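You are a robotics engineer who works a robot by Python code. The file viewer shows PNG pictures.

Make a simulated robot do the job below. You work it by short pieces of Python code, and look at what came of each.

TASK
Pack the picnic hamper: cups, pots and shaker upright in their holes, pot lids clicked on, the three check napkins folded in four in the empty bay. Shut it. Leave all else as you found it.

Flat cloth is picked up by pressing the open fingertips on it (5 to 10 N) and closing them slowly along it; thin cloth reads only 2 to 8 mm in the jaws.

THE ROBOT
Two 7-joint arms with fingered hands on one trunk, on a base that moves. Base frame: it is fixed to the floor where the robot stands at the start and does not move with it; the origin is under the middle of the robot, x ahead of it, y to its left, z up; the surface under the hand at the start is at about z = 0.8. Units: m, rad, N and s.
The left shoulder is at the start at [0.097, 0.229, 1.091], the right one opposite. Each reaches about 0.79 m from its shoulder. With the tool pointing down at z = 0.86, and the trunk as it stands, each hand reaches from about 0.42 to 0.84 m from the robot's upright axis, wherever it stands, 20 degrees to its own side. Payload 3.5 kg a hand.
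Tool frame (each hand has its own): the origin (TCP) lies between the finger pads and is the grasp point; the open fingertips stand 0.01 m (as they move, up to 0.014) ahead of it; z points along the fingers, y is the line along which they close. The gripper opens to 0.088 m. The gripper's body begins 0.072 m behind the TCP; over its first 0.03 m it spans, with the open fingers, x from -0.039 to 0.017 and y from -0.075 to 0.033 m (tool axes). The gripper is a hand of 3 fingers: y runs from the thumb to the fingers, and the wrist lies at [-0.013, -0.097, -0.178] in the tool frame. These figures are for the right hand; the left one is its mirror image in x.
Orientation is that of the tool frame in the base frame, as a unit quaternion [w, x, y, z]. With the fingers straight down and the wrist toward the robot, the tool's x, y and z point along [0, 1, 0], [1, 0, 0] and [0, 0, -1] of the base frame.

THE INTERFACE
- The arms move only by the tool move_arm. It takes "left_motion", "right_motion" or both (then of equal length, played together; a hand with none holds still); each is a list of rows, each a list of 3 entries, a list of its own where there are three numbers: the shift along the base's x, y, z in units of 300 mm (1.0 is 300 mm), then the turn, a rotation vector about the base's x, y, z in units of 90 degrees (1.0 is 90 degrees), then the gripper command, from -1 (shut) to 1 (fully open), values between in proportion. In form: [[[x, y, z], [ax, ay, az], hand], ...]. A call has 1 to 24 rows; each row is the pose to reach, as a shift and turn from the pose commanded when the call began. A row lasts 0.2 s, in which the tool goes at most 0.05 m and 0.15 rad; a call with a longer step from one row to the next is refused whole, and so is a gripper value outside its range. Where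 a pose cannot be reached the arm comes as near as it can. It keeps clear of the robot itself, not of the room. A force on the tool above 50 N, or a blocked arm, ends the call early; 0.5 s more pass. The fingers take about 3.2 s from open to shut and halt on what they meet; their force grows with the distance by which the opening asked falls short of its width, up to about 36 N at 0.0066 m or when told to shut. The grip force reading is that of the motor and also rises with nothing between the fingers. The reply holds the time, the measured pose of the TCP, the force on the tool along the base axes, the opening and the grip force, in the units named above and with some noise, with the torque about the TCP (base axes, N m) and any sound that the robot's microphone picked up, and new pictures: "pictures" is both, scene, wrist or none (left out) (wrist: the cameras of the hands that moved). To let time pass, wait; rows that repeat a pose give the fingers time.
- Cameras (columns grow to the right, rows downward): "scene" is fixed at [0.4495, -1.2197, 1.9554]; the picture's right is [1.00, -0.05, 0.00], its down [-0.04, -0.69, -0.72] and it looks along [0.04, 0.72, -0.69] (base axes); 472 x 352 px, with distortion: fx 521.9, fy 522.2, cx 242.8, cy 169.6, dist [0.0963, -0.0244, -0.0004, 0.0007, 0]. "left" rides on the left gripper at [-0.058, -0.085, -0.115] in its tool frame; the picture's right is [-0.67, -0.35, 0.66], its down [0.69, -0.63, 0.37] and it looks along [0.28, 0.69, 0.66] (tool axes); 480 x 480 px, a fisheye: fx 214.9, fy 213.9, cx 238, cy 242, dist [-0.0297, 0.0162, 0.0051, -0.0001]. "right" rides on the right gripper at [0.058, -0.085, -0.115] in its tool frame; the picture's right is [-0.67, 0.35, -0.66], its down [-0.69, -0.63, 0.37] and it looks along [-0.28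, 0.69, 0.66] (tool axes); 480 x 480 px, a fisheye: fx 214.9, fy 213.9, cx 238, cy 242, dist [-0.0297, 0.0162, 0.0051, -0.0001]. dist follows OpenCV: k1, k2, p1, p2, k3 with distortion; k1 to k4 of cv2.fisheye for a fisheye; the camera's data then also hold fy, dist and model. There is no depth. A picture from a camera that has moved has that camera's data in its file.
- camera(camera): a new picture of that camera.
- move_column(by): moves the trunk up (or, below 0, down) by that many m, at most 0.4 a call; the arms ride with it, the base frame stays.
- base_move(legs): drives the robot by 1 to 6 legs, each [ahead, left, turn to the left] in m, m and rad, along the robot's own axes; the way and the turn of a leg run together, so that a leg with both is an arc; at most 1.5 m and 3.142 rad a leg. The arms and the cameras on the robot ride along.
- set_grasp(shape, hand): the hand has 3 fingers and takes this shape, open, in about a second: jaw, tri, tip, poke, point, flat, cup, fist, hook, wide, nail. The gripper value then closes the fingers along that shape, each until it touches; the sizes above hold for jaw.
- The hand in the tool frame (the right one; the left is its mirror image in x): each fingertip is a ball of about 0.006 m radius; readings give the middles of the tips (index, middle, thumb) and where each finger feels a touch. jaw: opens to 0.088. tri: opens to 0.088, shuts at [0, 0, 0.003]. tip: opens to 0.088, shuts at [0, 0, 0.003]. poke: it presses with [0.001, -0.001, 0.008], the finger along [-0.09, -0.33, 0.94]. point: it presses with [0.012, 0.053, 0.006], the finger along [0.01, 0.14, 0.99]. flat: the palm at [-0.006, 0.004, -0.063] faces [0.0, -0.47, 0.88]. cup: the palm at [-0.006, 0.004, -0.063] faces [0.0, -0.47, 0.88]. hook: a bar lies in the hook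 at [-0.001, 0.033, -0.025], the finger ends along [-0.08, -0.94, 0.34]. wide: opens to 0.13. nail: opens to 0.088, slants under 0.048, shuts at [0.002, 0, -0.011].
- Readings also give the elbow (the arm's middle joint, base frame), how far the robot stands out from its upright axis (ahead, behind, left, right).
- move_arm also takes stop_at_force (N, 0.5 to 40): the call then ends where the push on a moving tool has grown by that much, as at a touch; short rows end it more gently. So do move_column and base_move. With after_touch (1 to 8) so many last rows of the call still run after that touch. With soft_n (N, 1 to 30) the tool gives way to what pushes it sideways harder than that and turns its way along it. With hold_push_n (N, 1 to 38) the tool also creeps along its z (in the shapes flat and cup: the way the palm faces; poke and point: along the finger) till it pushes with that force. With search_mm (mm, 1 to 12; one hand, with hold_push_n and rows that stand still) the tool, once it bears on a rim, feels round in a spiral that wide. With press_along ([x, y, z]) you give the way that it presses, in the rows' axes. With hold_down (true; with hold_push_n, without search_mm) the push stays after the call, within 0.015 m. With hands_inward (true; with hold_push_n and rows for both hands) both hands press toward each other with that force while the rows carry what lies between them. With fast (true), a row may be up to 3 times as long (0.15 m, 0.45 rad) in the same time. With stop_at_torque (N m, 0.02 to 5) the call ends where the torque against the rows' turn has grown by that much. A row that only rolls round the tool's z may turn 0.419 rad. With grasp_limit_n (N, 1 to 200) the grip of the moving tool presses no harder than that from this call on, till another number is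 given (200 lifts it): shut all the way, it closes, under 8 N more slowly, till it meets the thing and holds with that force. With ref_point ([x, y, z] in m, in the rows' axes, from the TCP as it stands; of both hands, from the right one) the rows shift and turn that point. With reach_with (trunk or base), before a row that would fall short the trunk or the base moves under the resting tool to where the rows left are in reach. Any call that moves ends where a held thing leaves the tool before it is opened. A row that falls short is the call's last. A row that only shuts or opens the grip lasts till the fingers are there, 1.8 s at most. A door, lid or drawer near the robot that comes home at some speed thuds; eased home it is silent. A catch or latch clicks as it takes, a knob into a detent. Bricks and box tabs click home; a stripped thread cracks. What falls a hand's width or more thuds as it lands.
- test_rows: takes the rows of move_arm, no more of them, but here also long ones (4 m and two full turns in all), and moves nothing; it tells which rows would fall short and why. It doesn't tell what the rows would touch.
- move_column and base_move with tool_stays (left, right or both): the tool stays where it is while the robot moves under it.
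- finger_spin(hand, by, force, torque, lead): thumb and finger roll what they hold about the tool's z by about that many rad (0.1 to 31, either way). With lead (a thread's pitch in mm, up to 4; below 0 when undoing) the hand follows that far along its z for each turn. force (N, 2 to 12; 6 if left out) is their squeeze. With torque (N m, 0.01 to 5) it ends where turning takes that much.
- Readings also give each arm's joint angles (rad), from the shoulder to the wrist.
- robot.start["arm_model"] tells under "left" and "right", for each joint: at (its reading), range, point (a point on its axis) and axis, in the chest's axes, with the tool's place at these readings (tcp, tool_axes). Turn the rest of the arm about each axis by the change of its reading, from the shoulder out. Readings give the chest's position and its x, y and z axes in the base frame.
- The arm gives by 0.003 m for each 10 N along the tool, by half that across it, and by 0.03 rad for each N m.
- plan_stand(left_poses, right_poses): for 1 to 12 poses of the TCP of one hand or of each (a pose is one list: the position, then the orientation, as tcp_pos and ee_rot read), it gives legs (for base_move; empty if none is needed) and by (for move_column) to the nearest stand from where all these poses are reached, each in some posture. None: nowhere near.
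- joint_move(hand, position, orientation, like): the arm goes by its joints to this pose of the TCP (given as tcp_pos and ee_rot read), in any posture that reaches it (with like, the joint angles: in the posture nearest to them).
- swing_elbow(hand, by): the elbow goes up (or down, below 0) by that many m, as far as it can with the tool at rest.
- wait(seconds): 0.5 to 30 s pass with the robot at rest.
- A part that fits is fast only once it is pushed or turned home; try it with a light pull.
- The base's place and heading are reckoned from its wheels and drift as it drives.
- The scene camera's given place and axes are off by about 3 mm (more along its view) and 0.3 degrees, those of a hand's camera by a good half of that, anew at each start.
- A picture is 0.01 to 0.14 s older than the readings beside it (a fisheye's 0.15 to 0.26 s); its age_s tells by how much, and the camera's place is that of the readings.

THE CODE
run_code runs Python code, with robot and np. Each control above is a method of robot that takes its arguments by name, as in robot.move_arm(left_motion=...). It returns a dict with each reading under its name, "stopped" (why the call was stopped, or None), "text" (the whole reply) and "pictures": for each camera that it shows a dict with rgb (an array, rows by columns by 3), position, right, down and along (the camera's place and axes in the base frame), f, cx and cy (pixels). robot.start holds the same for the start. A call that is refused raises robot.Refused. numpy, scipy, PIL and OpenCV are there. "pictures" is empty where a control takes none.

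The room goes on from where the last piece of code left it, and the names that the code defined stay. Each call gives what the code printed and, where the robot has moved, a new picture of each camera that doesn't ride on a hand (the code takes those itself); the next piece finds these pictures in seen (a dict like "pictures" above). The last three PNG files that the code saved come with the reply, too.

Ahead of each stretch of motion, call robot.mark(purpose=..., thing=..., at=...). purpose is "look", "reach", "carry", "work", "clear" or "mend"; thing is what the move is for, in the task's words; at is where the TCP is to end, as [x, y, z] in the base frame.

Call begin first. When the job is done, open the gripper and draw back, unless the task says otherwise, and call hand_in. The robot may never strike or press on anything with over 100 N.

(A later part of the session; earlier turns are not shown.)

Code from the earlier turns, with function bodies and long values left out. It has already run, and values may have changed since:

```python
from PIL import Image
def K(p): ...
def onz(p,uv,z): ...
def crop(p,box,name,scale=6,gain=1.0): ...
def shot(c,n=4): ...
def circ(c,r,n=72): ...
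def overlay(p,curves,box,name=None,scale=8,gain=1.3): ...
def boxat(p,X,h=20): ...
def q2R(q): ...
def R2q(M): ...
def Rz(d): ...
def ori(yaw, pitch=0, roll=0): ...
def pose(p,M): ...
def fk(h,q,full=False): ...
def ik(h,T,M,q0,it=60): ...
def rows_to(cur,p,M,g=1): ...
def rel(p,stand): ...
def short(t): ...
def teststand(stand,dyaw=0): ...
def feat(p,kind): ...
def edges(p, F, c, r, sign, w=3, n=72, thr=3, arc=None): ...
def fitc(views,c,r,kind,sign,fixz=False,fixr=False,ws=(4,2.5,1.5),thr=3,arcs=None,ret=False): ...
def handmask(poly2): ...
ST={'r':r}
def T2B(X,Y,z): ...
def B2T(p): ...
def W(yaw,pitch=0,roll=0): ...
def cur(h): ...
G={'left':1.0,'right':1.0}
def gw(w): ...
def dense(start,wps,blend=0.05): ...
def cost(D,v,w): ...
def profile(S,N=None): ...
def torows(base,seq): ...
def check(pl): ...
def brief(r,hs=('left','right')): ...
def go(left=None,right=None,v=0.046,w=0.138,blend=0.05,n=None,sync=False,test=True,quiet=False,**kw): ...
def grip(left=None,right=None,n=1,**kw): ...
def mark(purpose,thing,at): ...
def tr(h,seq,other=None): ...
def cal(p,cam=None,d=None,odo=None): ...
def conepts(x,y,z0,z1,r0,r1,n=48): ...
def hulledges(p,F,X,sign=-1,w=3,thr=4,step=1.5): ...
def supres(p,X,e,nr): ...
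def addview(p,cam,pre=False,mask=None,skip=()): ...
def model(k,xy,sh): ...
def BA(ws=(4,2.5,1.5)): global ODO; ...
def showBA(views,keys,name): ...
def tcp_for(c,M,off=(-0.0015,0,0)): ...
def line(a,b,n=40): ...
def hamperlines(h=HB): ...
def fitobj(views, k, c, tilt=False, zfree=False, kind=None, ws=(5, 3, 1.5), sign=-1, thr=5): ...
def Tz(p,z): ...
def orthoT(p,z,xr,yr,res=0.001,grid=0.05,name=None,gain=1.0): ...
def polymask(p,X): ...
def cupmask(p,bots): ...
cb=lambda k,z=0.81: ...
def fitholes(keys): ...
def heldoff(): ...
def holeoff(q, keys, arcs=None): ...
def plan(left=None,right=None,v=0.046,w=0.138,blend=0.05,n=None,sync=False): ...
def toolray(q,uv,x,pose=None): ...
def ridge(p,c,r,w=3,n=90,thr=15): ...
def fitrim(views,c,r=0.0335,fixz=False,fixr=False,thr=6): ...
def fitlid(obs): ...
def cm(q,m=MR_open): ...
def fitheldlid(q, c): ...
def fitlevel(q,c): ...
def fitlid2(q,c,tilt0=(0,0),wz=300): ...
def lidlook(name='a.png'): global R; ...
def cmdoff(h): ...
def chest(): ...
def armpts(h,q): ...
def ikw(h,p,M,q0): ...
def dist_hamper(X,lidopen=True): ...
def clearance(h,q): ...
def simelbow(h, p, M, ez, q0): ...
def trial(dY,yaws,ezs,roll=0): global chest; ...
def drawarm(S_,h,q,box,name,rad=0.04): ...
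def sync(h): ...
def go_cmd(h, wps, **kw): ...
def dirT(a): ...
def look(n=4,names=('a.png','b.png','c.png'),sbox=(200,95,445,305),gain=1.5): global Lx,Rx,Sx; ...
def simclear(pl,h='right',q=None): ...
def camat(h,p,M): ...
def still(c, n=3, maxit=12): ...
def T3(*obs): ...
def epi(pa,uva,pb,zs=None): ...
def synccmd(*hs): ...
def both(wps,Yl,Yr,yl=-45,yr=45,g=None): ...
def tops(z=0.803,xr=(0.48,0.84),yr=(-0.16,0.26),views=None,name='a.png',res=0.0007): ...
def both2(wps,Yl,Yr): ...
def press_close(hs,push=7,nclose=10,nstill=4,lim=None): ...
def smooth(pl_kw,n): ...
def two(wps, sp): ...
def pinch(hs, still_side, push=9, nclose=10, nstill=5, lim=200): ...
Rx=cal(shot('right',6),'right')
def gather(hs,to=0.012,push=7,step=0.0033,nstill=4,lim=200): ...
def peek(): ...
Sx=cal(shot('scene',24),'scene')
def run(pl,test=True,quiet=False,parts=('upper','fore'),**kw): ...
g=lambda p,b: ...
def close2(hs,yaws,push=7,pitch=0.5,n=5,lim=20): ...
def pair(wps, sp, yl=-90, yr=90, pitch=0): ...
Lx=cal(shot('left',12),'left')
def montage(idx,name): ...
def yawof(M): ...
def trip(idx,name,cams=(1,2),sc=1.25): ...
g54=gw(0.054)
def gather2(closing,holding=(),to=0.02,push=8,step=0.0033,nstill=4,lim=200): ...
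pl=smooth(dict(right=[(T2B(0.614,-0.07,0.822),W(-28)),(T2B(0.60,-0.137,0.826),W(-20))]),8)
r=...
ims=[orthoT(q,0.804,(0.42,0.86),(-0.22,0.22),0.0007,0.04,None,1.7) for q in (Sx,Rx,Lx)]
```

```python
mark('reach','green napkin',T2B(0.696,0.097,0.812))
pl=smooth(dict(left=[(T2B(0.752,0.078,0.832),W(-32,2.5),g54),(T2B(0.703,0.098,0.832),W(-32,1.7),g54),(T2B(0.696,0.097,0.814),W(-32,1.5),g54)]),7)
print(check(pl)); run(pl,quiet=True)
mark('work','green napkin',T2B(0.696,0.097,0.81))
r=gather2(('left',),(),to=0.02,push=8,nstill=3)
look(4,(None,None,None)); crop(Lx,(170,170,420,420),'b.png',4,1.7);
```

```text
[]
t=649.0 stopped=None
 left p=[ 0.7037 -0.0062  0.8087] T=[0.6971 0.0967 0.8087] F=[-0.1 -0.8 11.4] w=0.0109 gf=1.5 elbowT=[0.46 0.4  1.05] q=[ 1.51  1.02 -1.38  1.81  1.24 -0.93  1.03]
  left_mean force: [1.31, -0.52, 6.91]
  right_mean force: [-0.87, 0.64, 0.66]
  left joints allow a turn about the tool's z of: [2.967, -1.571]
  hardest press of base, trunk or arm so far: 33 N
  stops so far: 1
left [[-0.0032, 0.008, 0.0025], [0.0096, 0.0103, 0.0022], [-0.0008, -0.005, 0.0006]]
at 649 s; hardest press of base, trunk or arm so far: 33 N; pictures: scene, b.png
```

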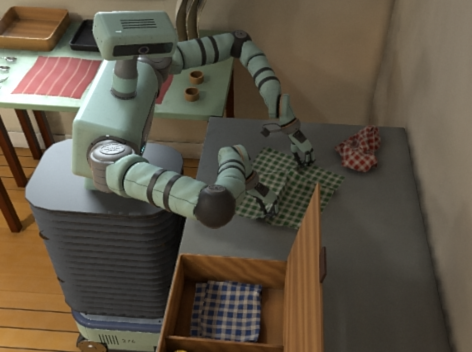

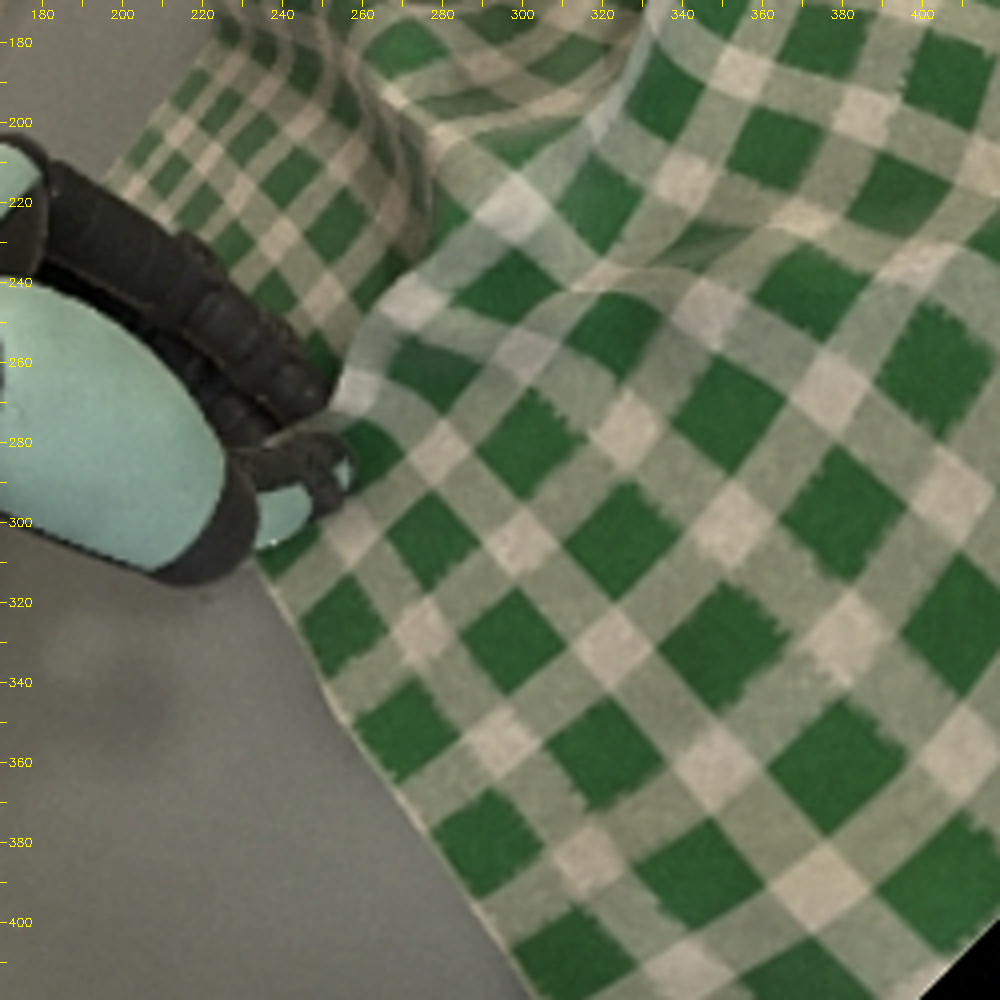

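```python
synccmd('left')
r=close2(('left',),dict(left=-32),push=7,pitch=0.5,lim=22)
synccmd('left')
mark('work','green napkin',T2B(0.58,-0.005,0.985))
pl=smooth(dict(left=[(T2B(0.69,0.10,0.86),W(-28)),(T2B(0.63,0.116,0.96),W(-12)),(T2B(0.575,0.121,0.985),W(0))],
               right=[(T2B(0.60,-0.135,0.865),W(-18)),(T2B(0.585,-0.132,0.96),W(-6)),(T2B(0.575,-0.131,0.985),W(0))]),12)
print([round(np.linalg.norm(a[0]-b[0]),3) for a,b in zip(pl['left'],pl['right'])])
print(check(pl),simclear(pl,'right'))
if r['left_width']>0.002: r=run(pl)
still('left'); look(6,(None,'b.png','c.png')); crop(Sx,(200,70,340,240),'a.png',6,1.5);
```

```text
t=651.6 stopped=None
 left p=[ 0.7033 -0.0059  0.8091] T=[0.6966 0.0969 0.8091] F=[-0.4  1.4  8.4] w=0.0032 gf=22.6 elbowT=[0.47 0.4  1.05] q=[ 1.53  1.01 -1.39  1.79  1.3  -0.96  1.01]
  left_mean force: [-0.55, 0.08, 6.84]
  right_mean force: [-0.92, 0.91, 0.34]
  left joints allow a turn about the tool's z of: [2.269, -1.571]
  hardest press of base, trunk or arm so far: 33 N
  stops so far: 1
left [[-0.0111, 0.0048, 0.002], [0.0084, 0.0036, 0.0016], [-0.0036, -0.0031, -0.0003]]
[np.float64(0.253), np.float64(0.253), np.float64(0.252), np.float64(0.252), np.float64(0.251), np.float64(0.251), np.float64(0.251), np.float64(0.251), np.float64(0.251), np.float64(0.252), np.float64(0.252), np.float64(0.252)]
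[] ((0.123, 'fore'), array([ 2.06,  1.24, -1.41,  2.34,  1.82, -1.72,  2.14]))
t=654.7 stopped=None
 left p=[0.5869 0.036  0.9849] T=[0.5753 0.1213 0.9849] F=[3.2 0.8 0.8] w=0.0007 gf=21.8 elbowT=[0.42 0.41 1.19] q=[ 2.06  1.26 -1.41  2.33  1.82 -1.69  2.08]
 right p=[ 0.5502 -0.2138  0.9851] T=[ 0.5755 -0.1311  0.9851] F=[-0.5 -1.  -0.6] w=0.0059 gf=22.2 elbowT=[ 0.44 -0.43  1.19] q=[ 2.07  1.24 -1.41  2.34  1.84 -1.73  2.16]
  left joints allow a turn about the tool's z of: [2.094, -1.571]
  right joints allow a turn about the tool's z of: [1.396, -2.094]
  hardest press of base, trunk or arm so far: 33 N
  stops so far: 1
at 664 s; hardest press of base, trunk or arm so far: 33 N; pictures: scene, b.png, c.png, a.png
```

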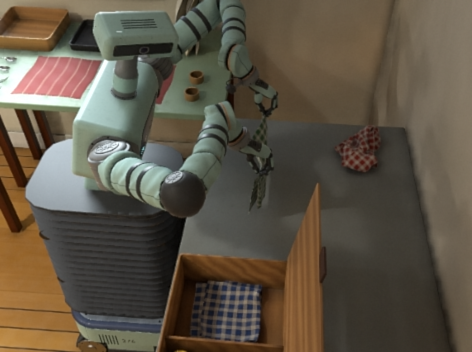

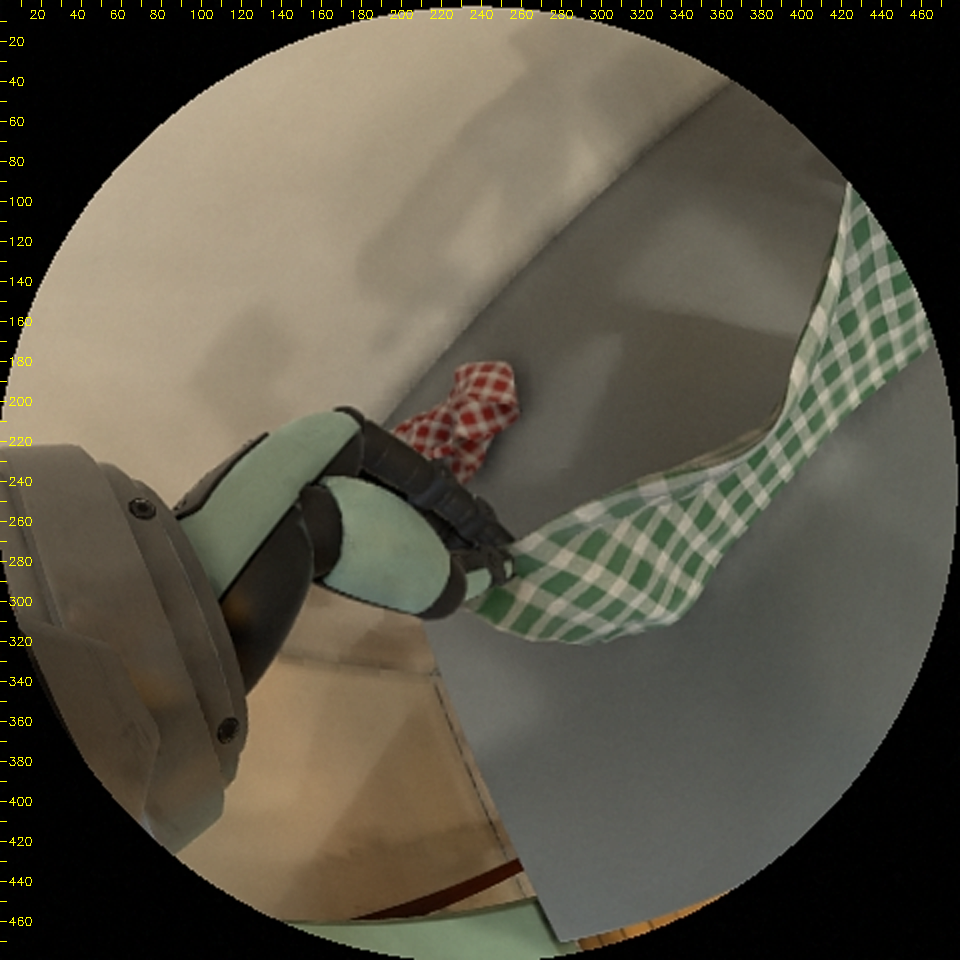

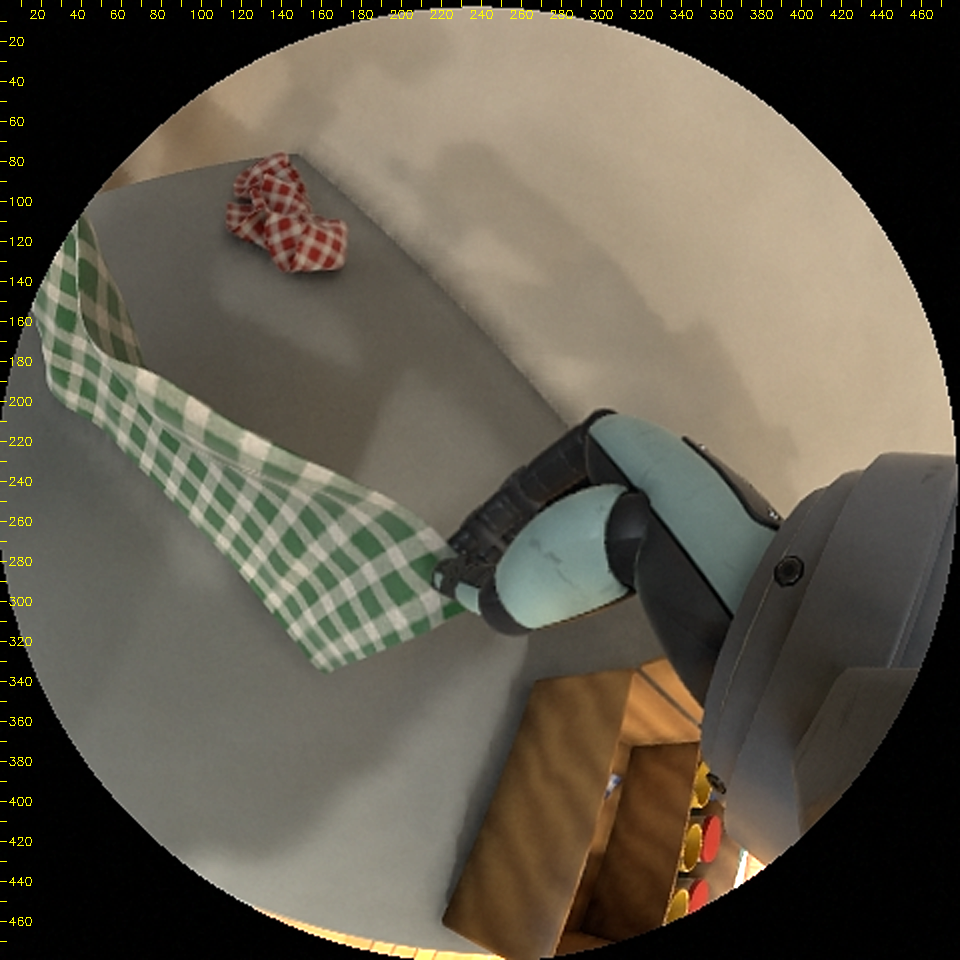

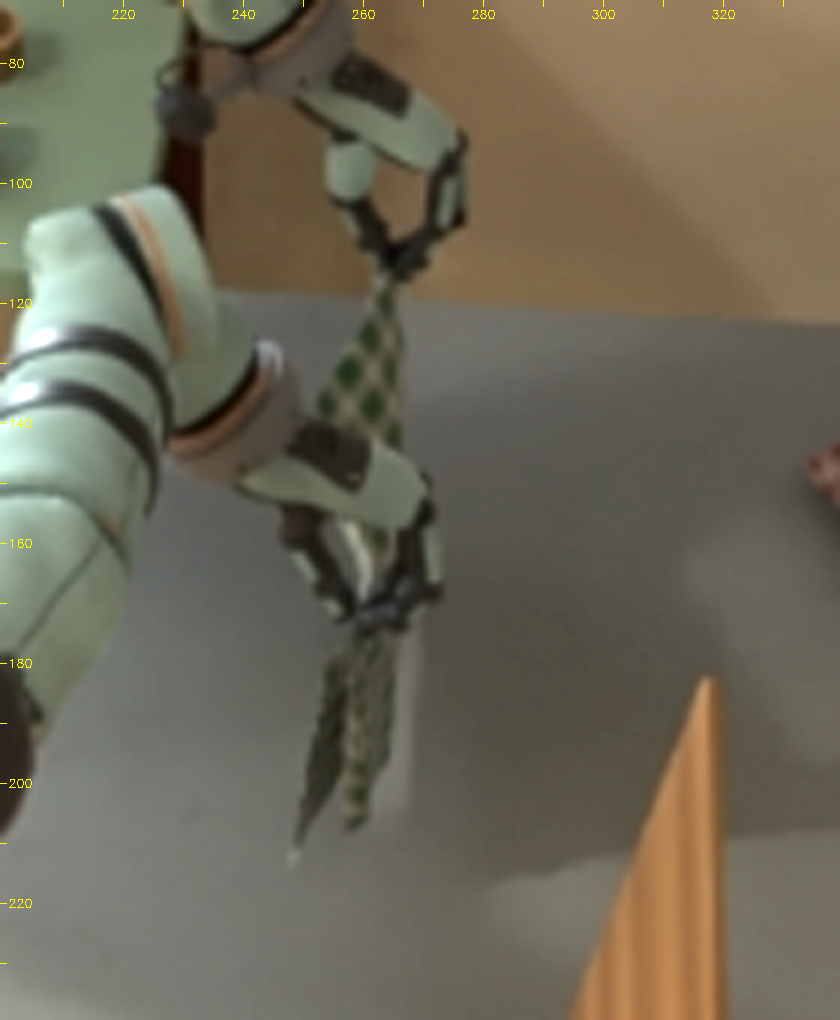

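```python
print(T3((Sx,(248.3,212.5)),(Rx,(163,335))))
for z in (0.84,0.83): print([B2T(onz(Sx,uv,z)).round(3) for uv in ((258,207.5),(264,196))])
print([B2T(onz(Lx,(338,311),z)).round(3) for z in (0.85,0.84)], T3((Lx,(338,311)),(Rx,(24,193))))
crop(Lx,(220,170,470,340),'b.png',4,1.5);
```

```text
(array([ 0.549 , -0.1589,  0.8403]), [0.0012, 0.0012])
[array([ 0.574, -0.138,  0.84 ]), array([ 0.589, -0.092,  0.84 ])]
[array([ 0.574, -0.129,  0.83 ]), array([ 0.588, -0.082,  0.83 ])]
[array([0.55, 0.1 , 0.85]), array([0.553, 0.102, 0.84 ])] (array([0.5539, 0.1026, 0.8359]), [0.0003, 0.0003])
at 664 s; hardest press of base, trunk or arm so far: 33 N; pictures: b.png
```

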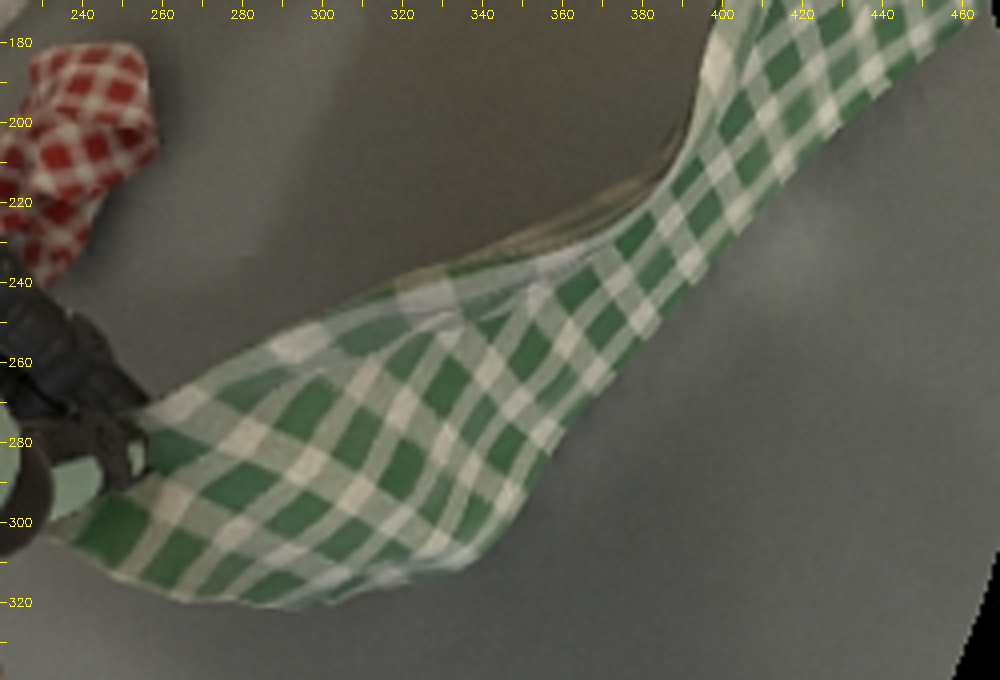

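```python
best=[]
for uvL in [(325,243),(357,235),(385,216),(397,187),(408,160)]:
    c=[(T3((Lx,uvL),(Rx,uvR)),uvR) for uvR in [(128,215),(98,197),(72,183),(58,177),(49,169),(43,158),(40,145),(39,132),(38,118)]]
    c.sort(key=lambda a:a[0][1][0]); print(uvL,c[0],c[1])
crop(Rx,(0,90,240,290),'b.png',5,1.5); crop(Lx,(260,80,480,290),'c.png',5,1.5);
```

```text
(325, 243) ((array([0.5588, 0.0609, 0.981 ]), [0.001, 0.001]), (38, 118)) ((array([0.5628, 0.0607, 0.9677]), [0.0021, 0.0021]), (39, 132))
(357, 235) ((array([0.5513, 0.0418, 0.9719]), [0.001, 0.001]), (40, 145)) ((array([0.555, 0.04 , 0.959]), [0.0011, 0.0011]), (43, 158))
(385, 216) ((array([0.5466, 0.019 , 0.9698]), [0.0008, 0.0008]), (49, 169)) ((array([0.5429, 0.0223, 0.9803]), [0.0014, 0.0014]), (43, 158))
(397, 187) ((array([0.5371, 0.0136, 1.004 ]), [0.0003, 0.0003]), (40, 145)) ((array([ 0.553 , -0.0028,  0.9715]), [0.0007, 0.0007]), (72, 183))
(408, 160) ((array([0.5331, 0.007 , 1.0207]), [0.0001, 0.0001]), (39, 132)) ((array([ 0.5585, -0.0252,  0.9749]), [0.0012, 0.0012]), (98, 197))
at 664 s; hardest press of base, trunk or arm so far: 33 N; pictures: b.png, c.png
```

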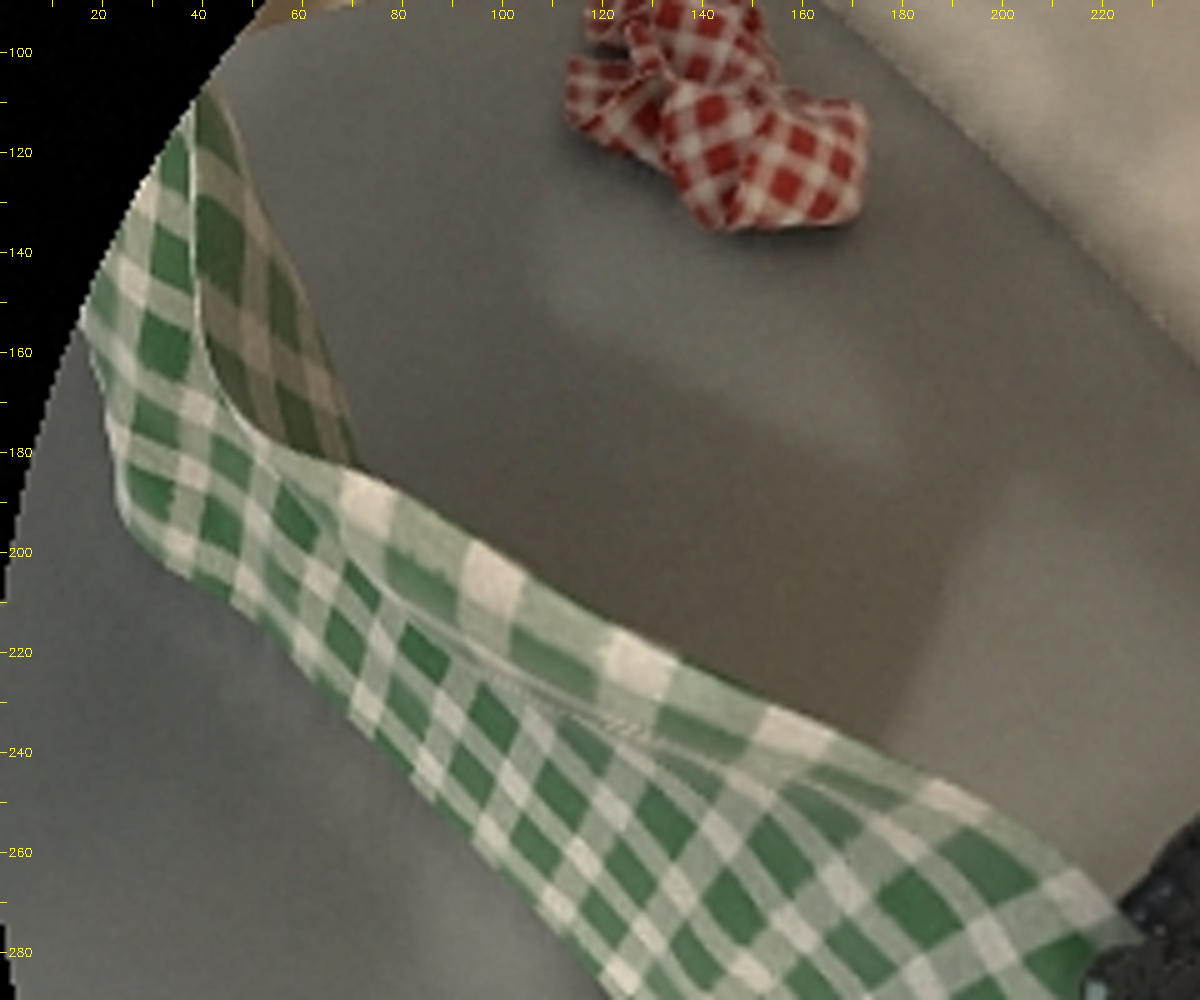

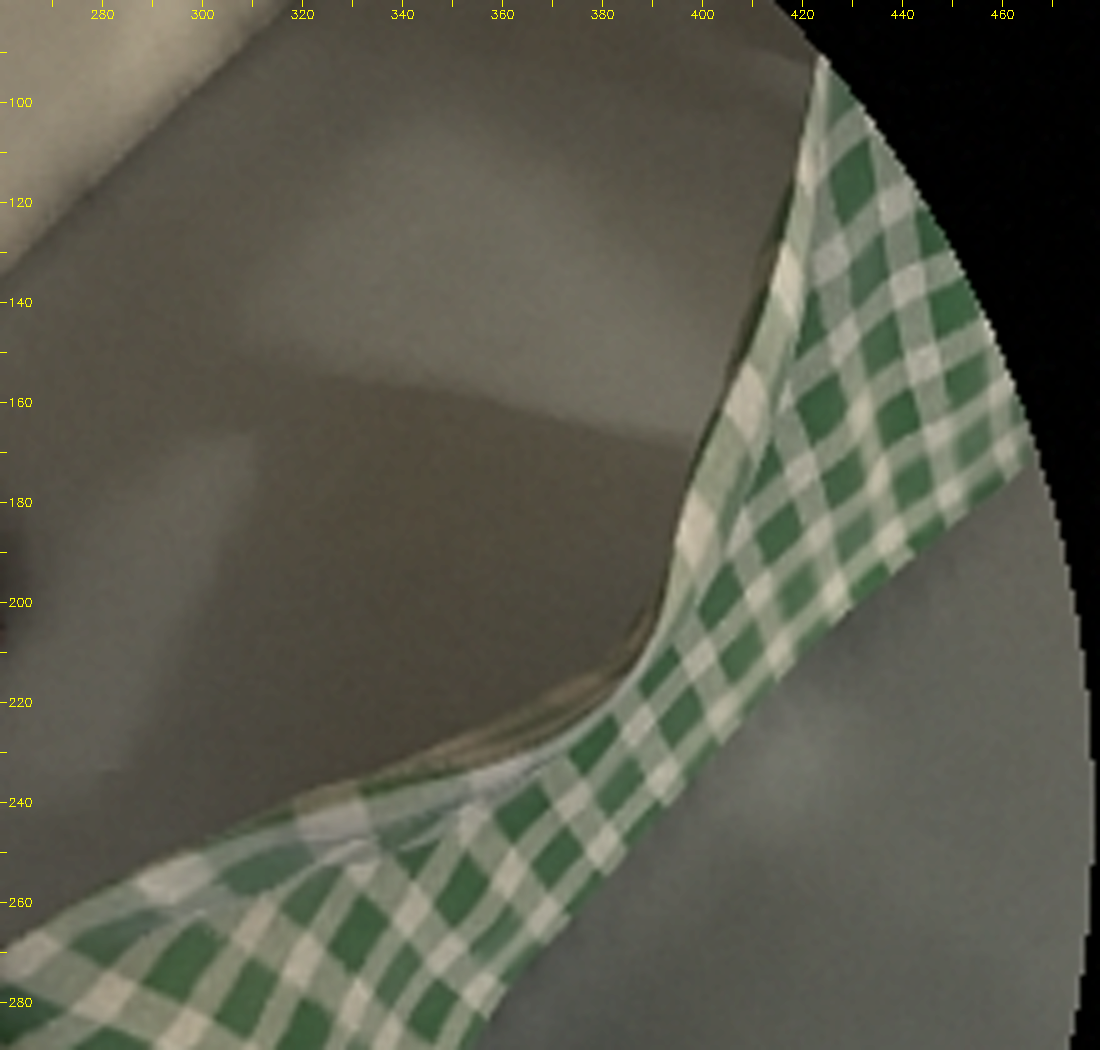

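```python
mark('work','green napkin',T2B(0.565,-0.005,0.96))
pl=smooth(two([(0.565,-0.005,0.964,0,0)],0.261),5); print(check(pl),simclear(pl,'right'))
r=run(pl)
look(4,(None,'b.png','c.png')); crop(Sx,(200,70,340,240),'a.png',6,1.5);
```

```text
[] ((0.17, 'upper'), array([ 2.02,  1.25, -1.43,  2.4 ,  1.76, -1.71,  2.19]))
t=666.7 stopped=None
 left p=[0.577  0.0414 0.9643] T=[0.5648 0.1252 0.9643] F=[0.3 1.  1.2] w=0.0007 gf=22.1 elbowT=[0.42 0.42 1.18] q=[ 2.02  1.27 -1.43  2.4   1.75 -1.68  2.13]
 right p=[ 0.5388 -0.2163  0.9638] T=[ 0.5646 -0.1353  0.9638] F=[0.1 0.5 0.8] w=0.0059 gf=22.0 elbowT=[ 0.44 -0.43  1.18] q=[ 2.03  1.24 -1.43  2.4   1.77 -1.73  2.22]
  left joints allow a turn about the tool's z of: [2.269, -1.571]
  right joints allow a turn about the tool's z of: [1.571, -2.269]
  hardest press of base, trunk or arm so far: 33 N
  stops so far: 1
at 672 s; hardest press of base, trunk or arm so far: 33 N; pictures: scene, b.png, c.png, a.png
```

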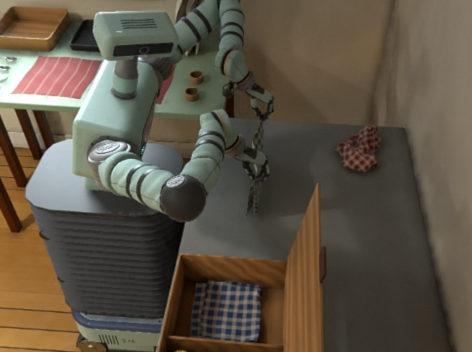

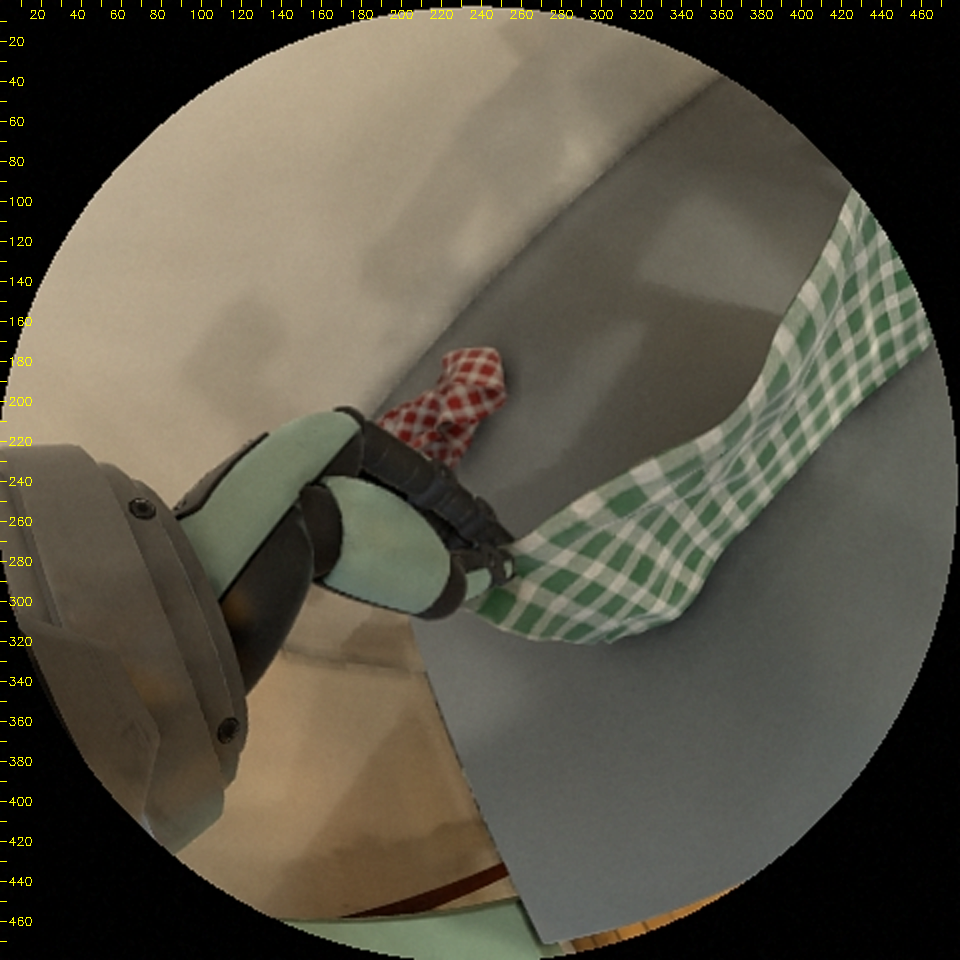

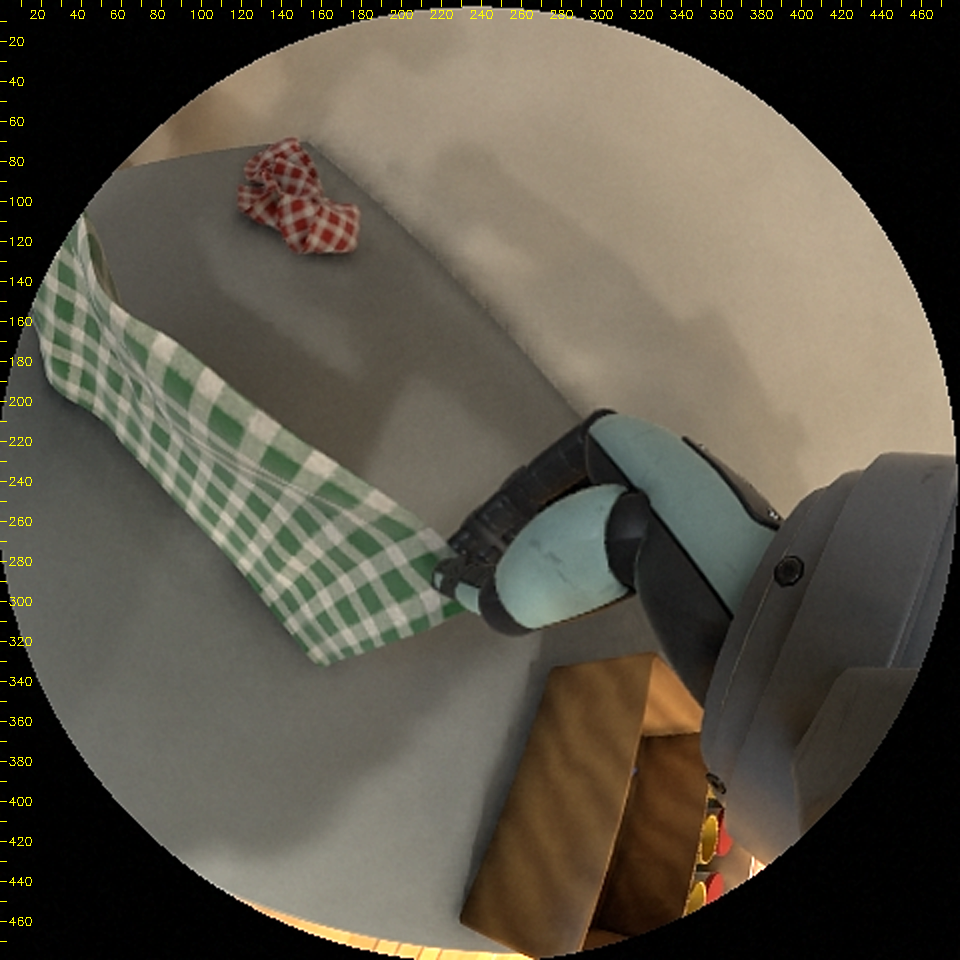

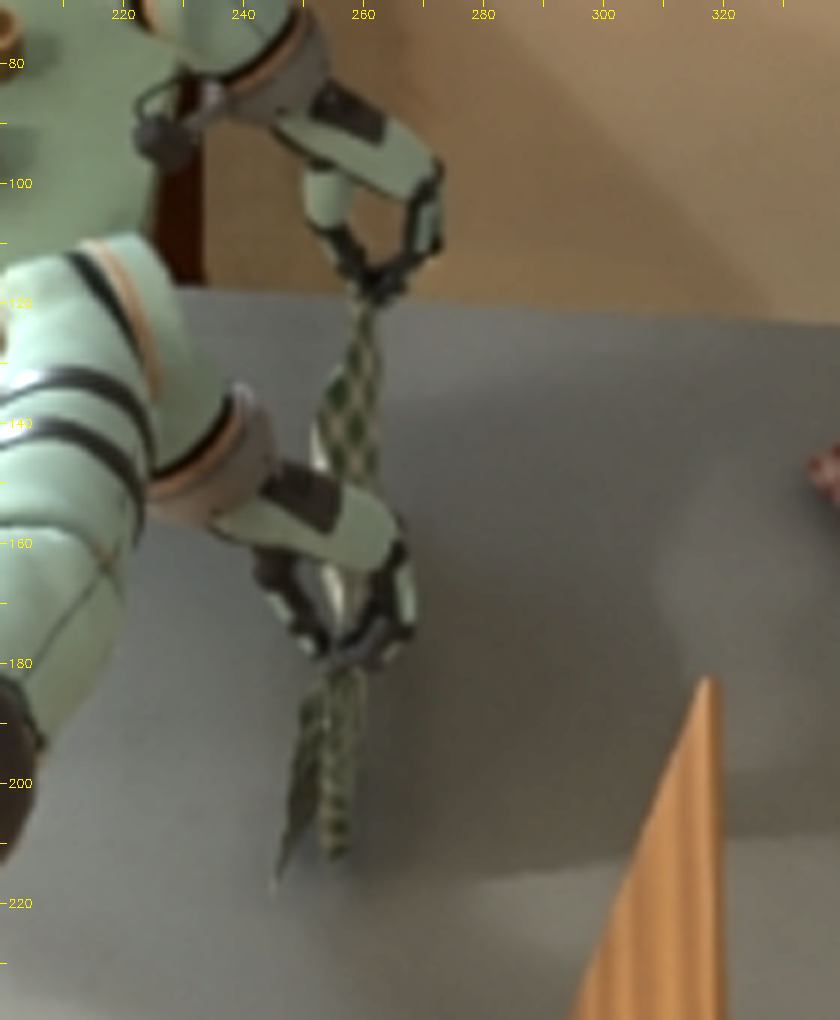

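```python
mark('work','green napkin',T2B(0.67,-0.005,0.905))
pl=smooth(two([(0.575,-0.005,0.947,0,0),(0.625,-0.005,0.939,0,0),(0.672,-0.005,0.905,0,0)],0.2635),9); print(check(pl),simclear(pl,'right'))
r=run(pl)
look(4,(None,'b.png','c.png')); crop(Sx,(200,70,340,240),'a.png',6,1.5);
```

```text
[] ((0.132, 'fore'), array([ 1.79,  1.11, -1.44,  2.02,  1.49, -1.52,  1.89]))
t=675.7 stopped=None
 left p=[0.6834 0.0275 0.9043] T=[0.6721 0.127  0.9043] F=[ 0.3 -0.8  1.3] w=0.0007 gf=21.9 elbowT=[0.46 0.4  1.13] q=[ 1.82  1.12 -1.47  2.02  1.48 -1.47  1.85]
 right p=[ 0.6437 -0.2344  0.9054] T=[ 0.671  -0.1379  0.9054] F=[-0.1 -0.2  0.7] w=0.0059 gf=22.0 elbowT=[ 0.47 -0.42  1.13] q=[ 1.8   1.12 -1.43  2.04  1.5  -1.52  1.9 ]
  left joints allow a turn about the tool's z of: [2.269, -1.571]
  right joints allow a turn about the tool's z of: [1.571, -2.443]
  hardest press of base, trunk or arm so far: 33 N
  stops so far: 1
at 681 s; hardest press of base, trunk or arm so far: 33 N; pictures: scene, b.png, c.png, a.png
```

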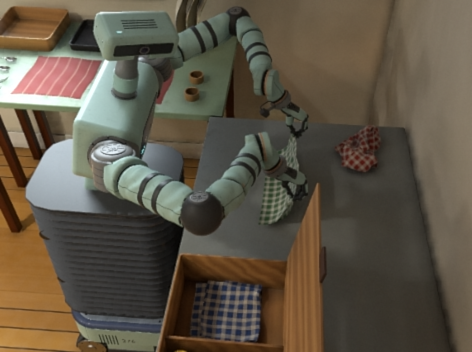

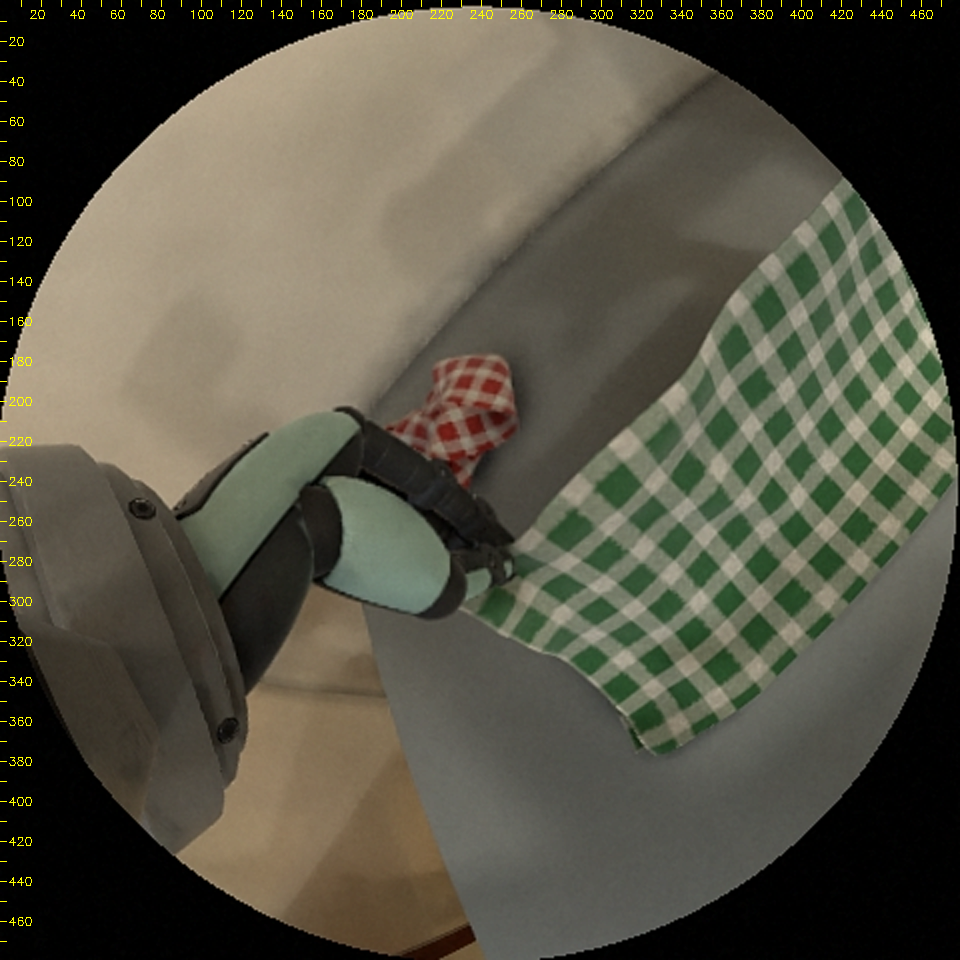

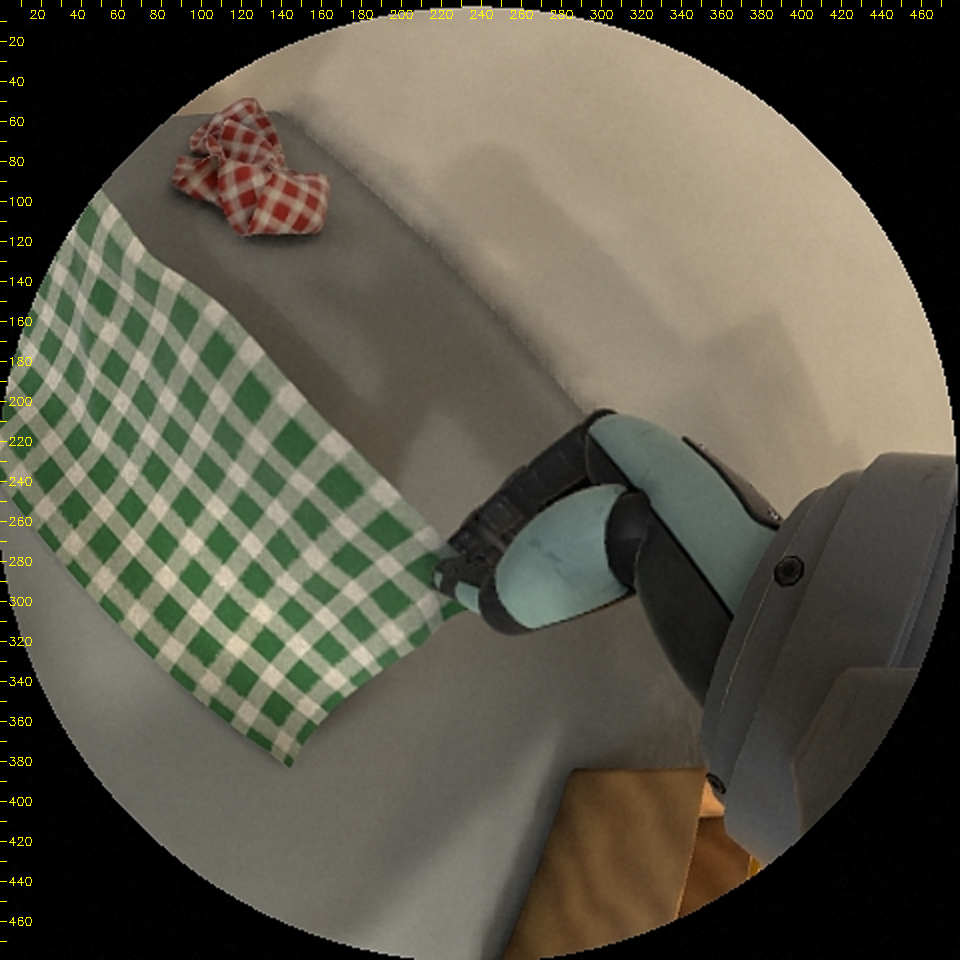

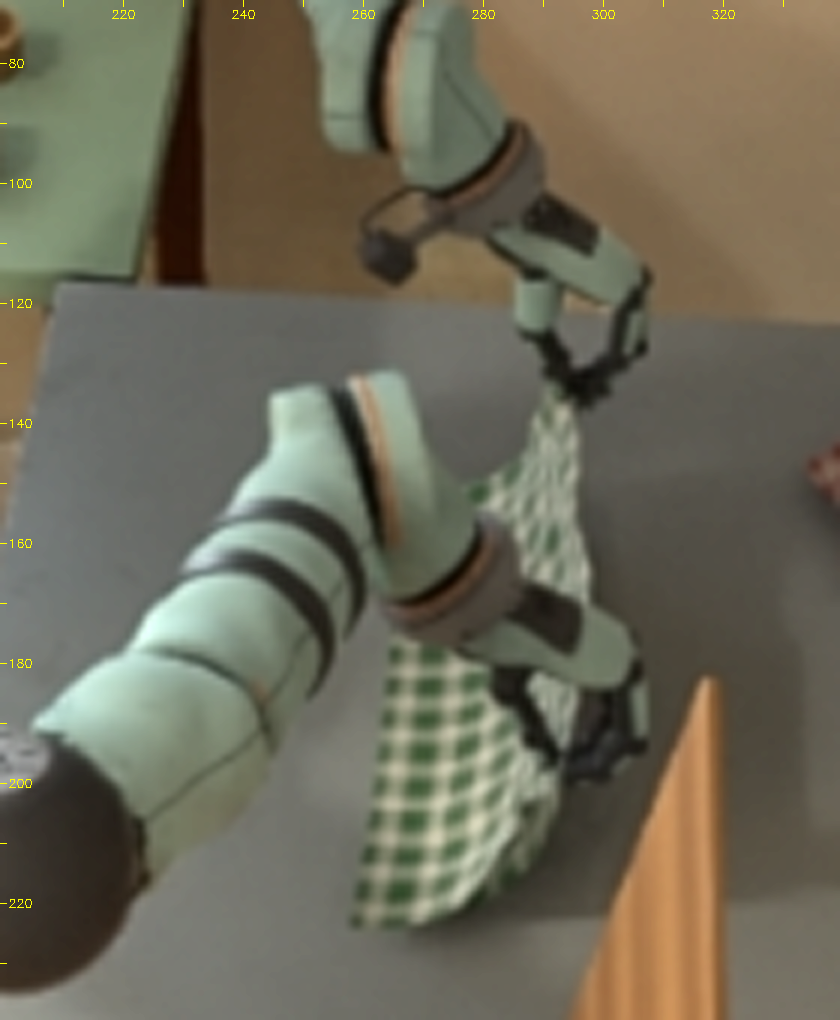

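```python
look(8,(None,None,None))
crop(Lx,(280,320,400,400),'b.png',9,1.6); crop(Rx,(80,300,220,400),'c.png',8,1.6); crop(Sx,(250,180,305,235),'a.png',16,1.5);
```

```text
at 695 s; hardest press of base, trunk or arm so far: 33 N; pictures: b.png, c.png, a.png
```

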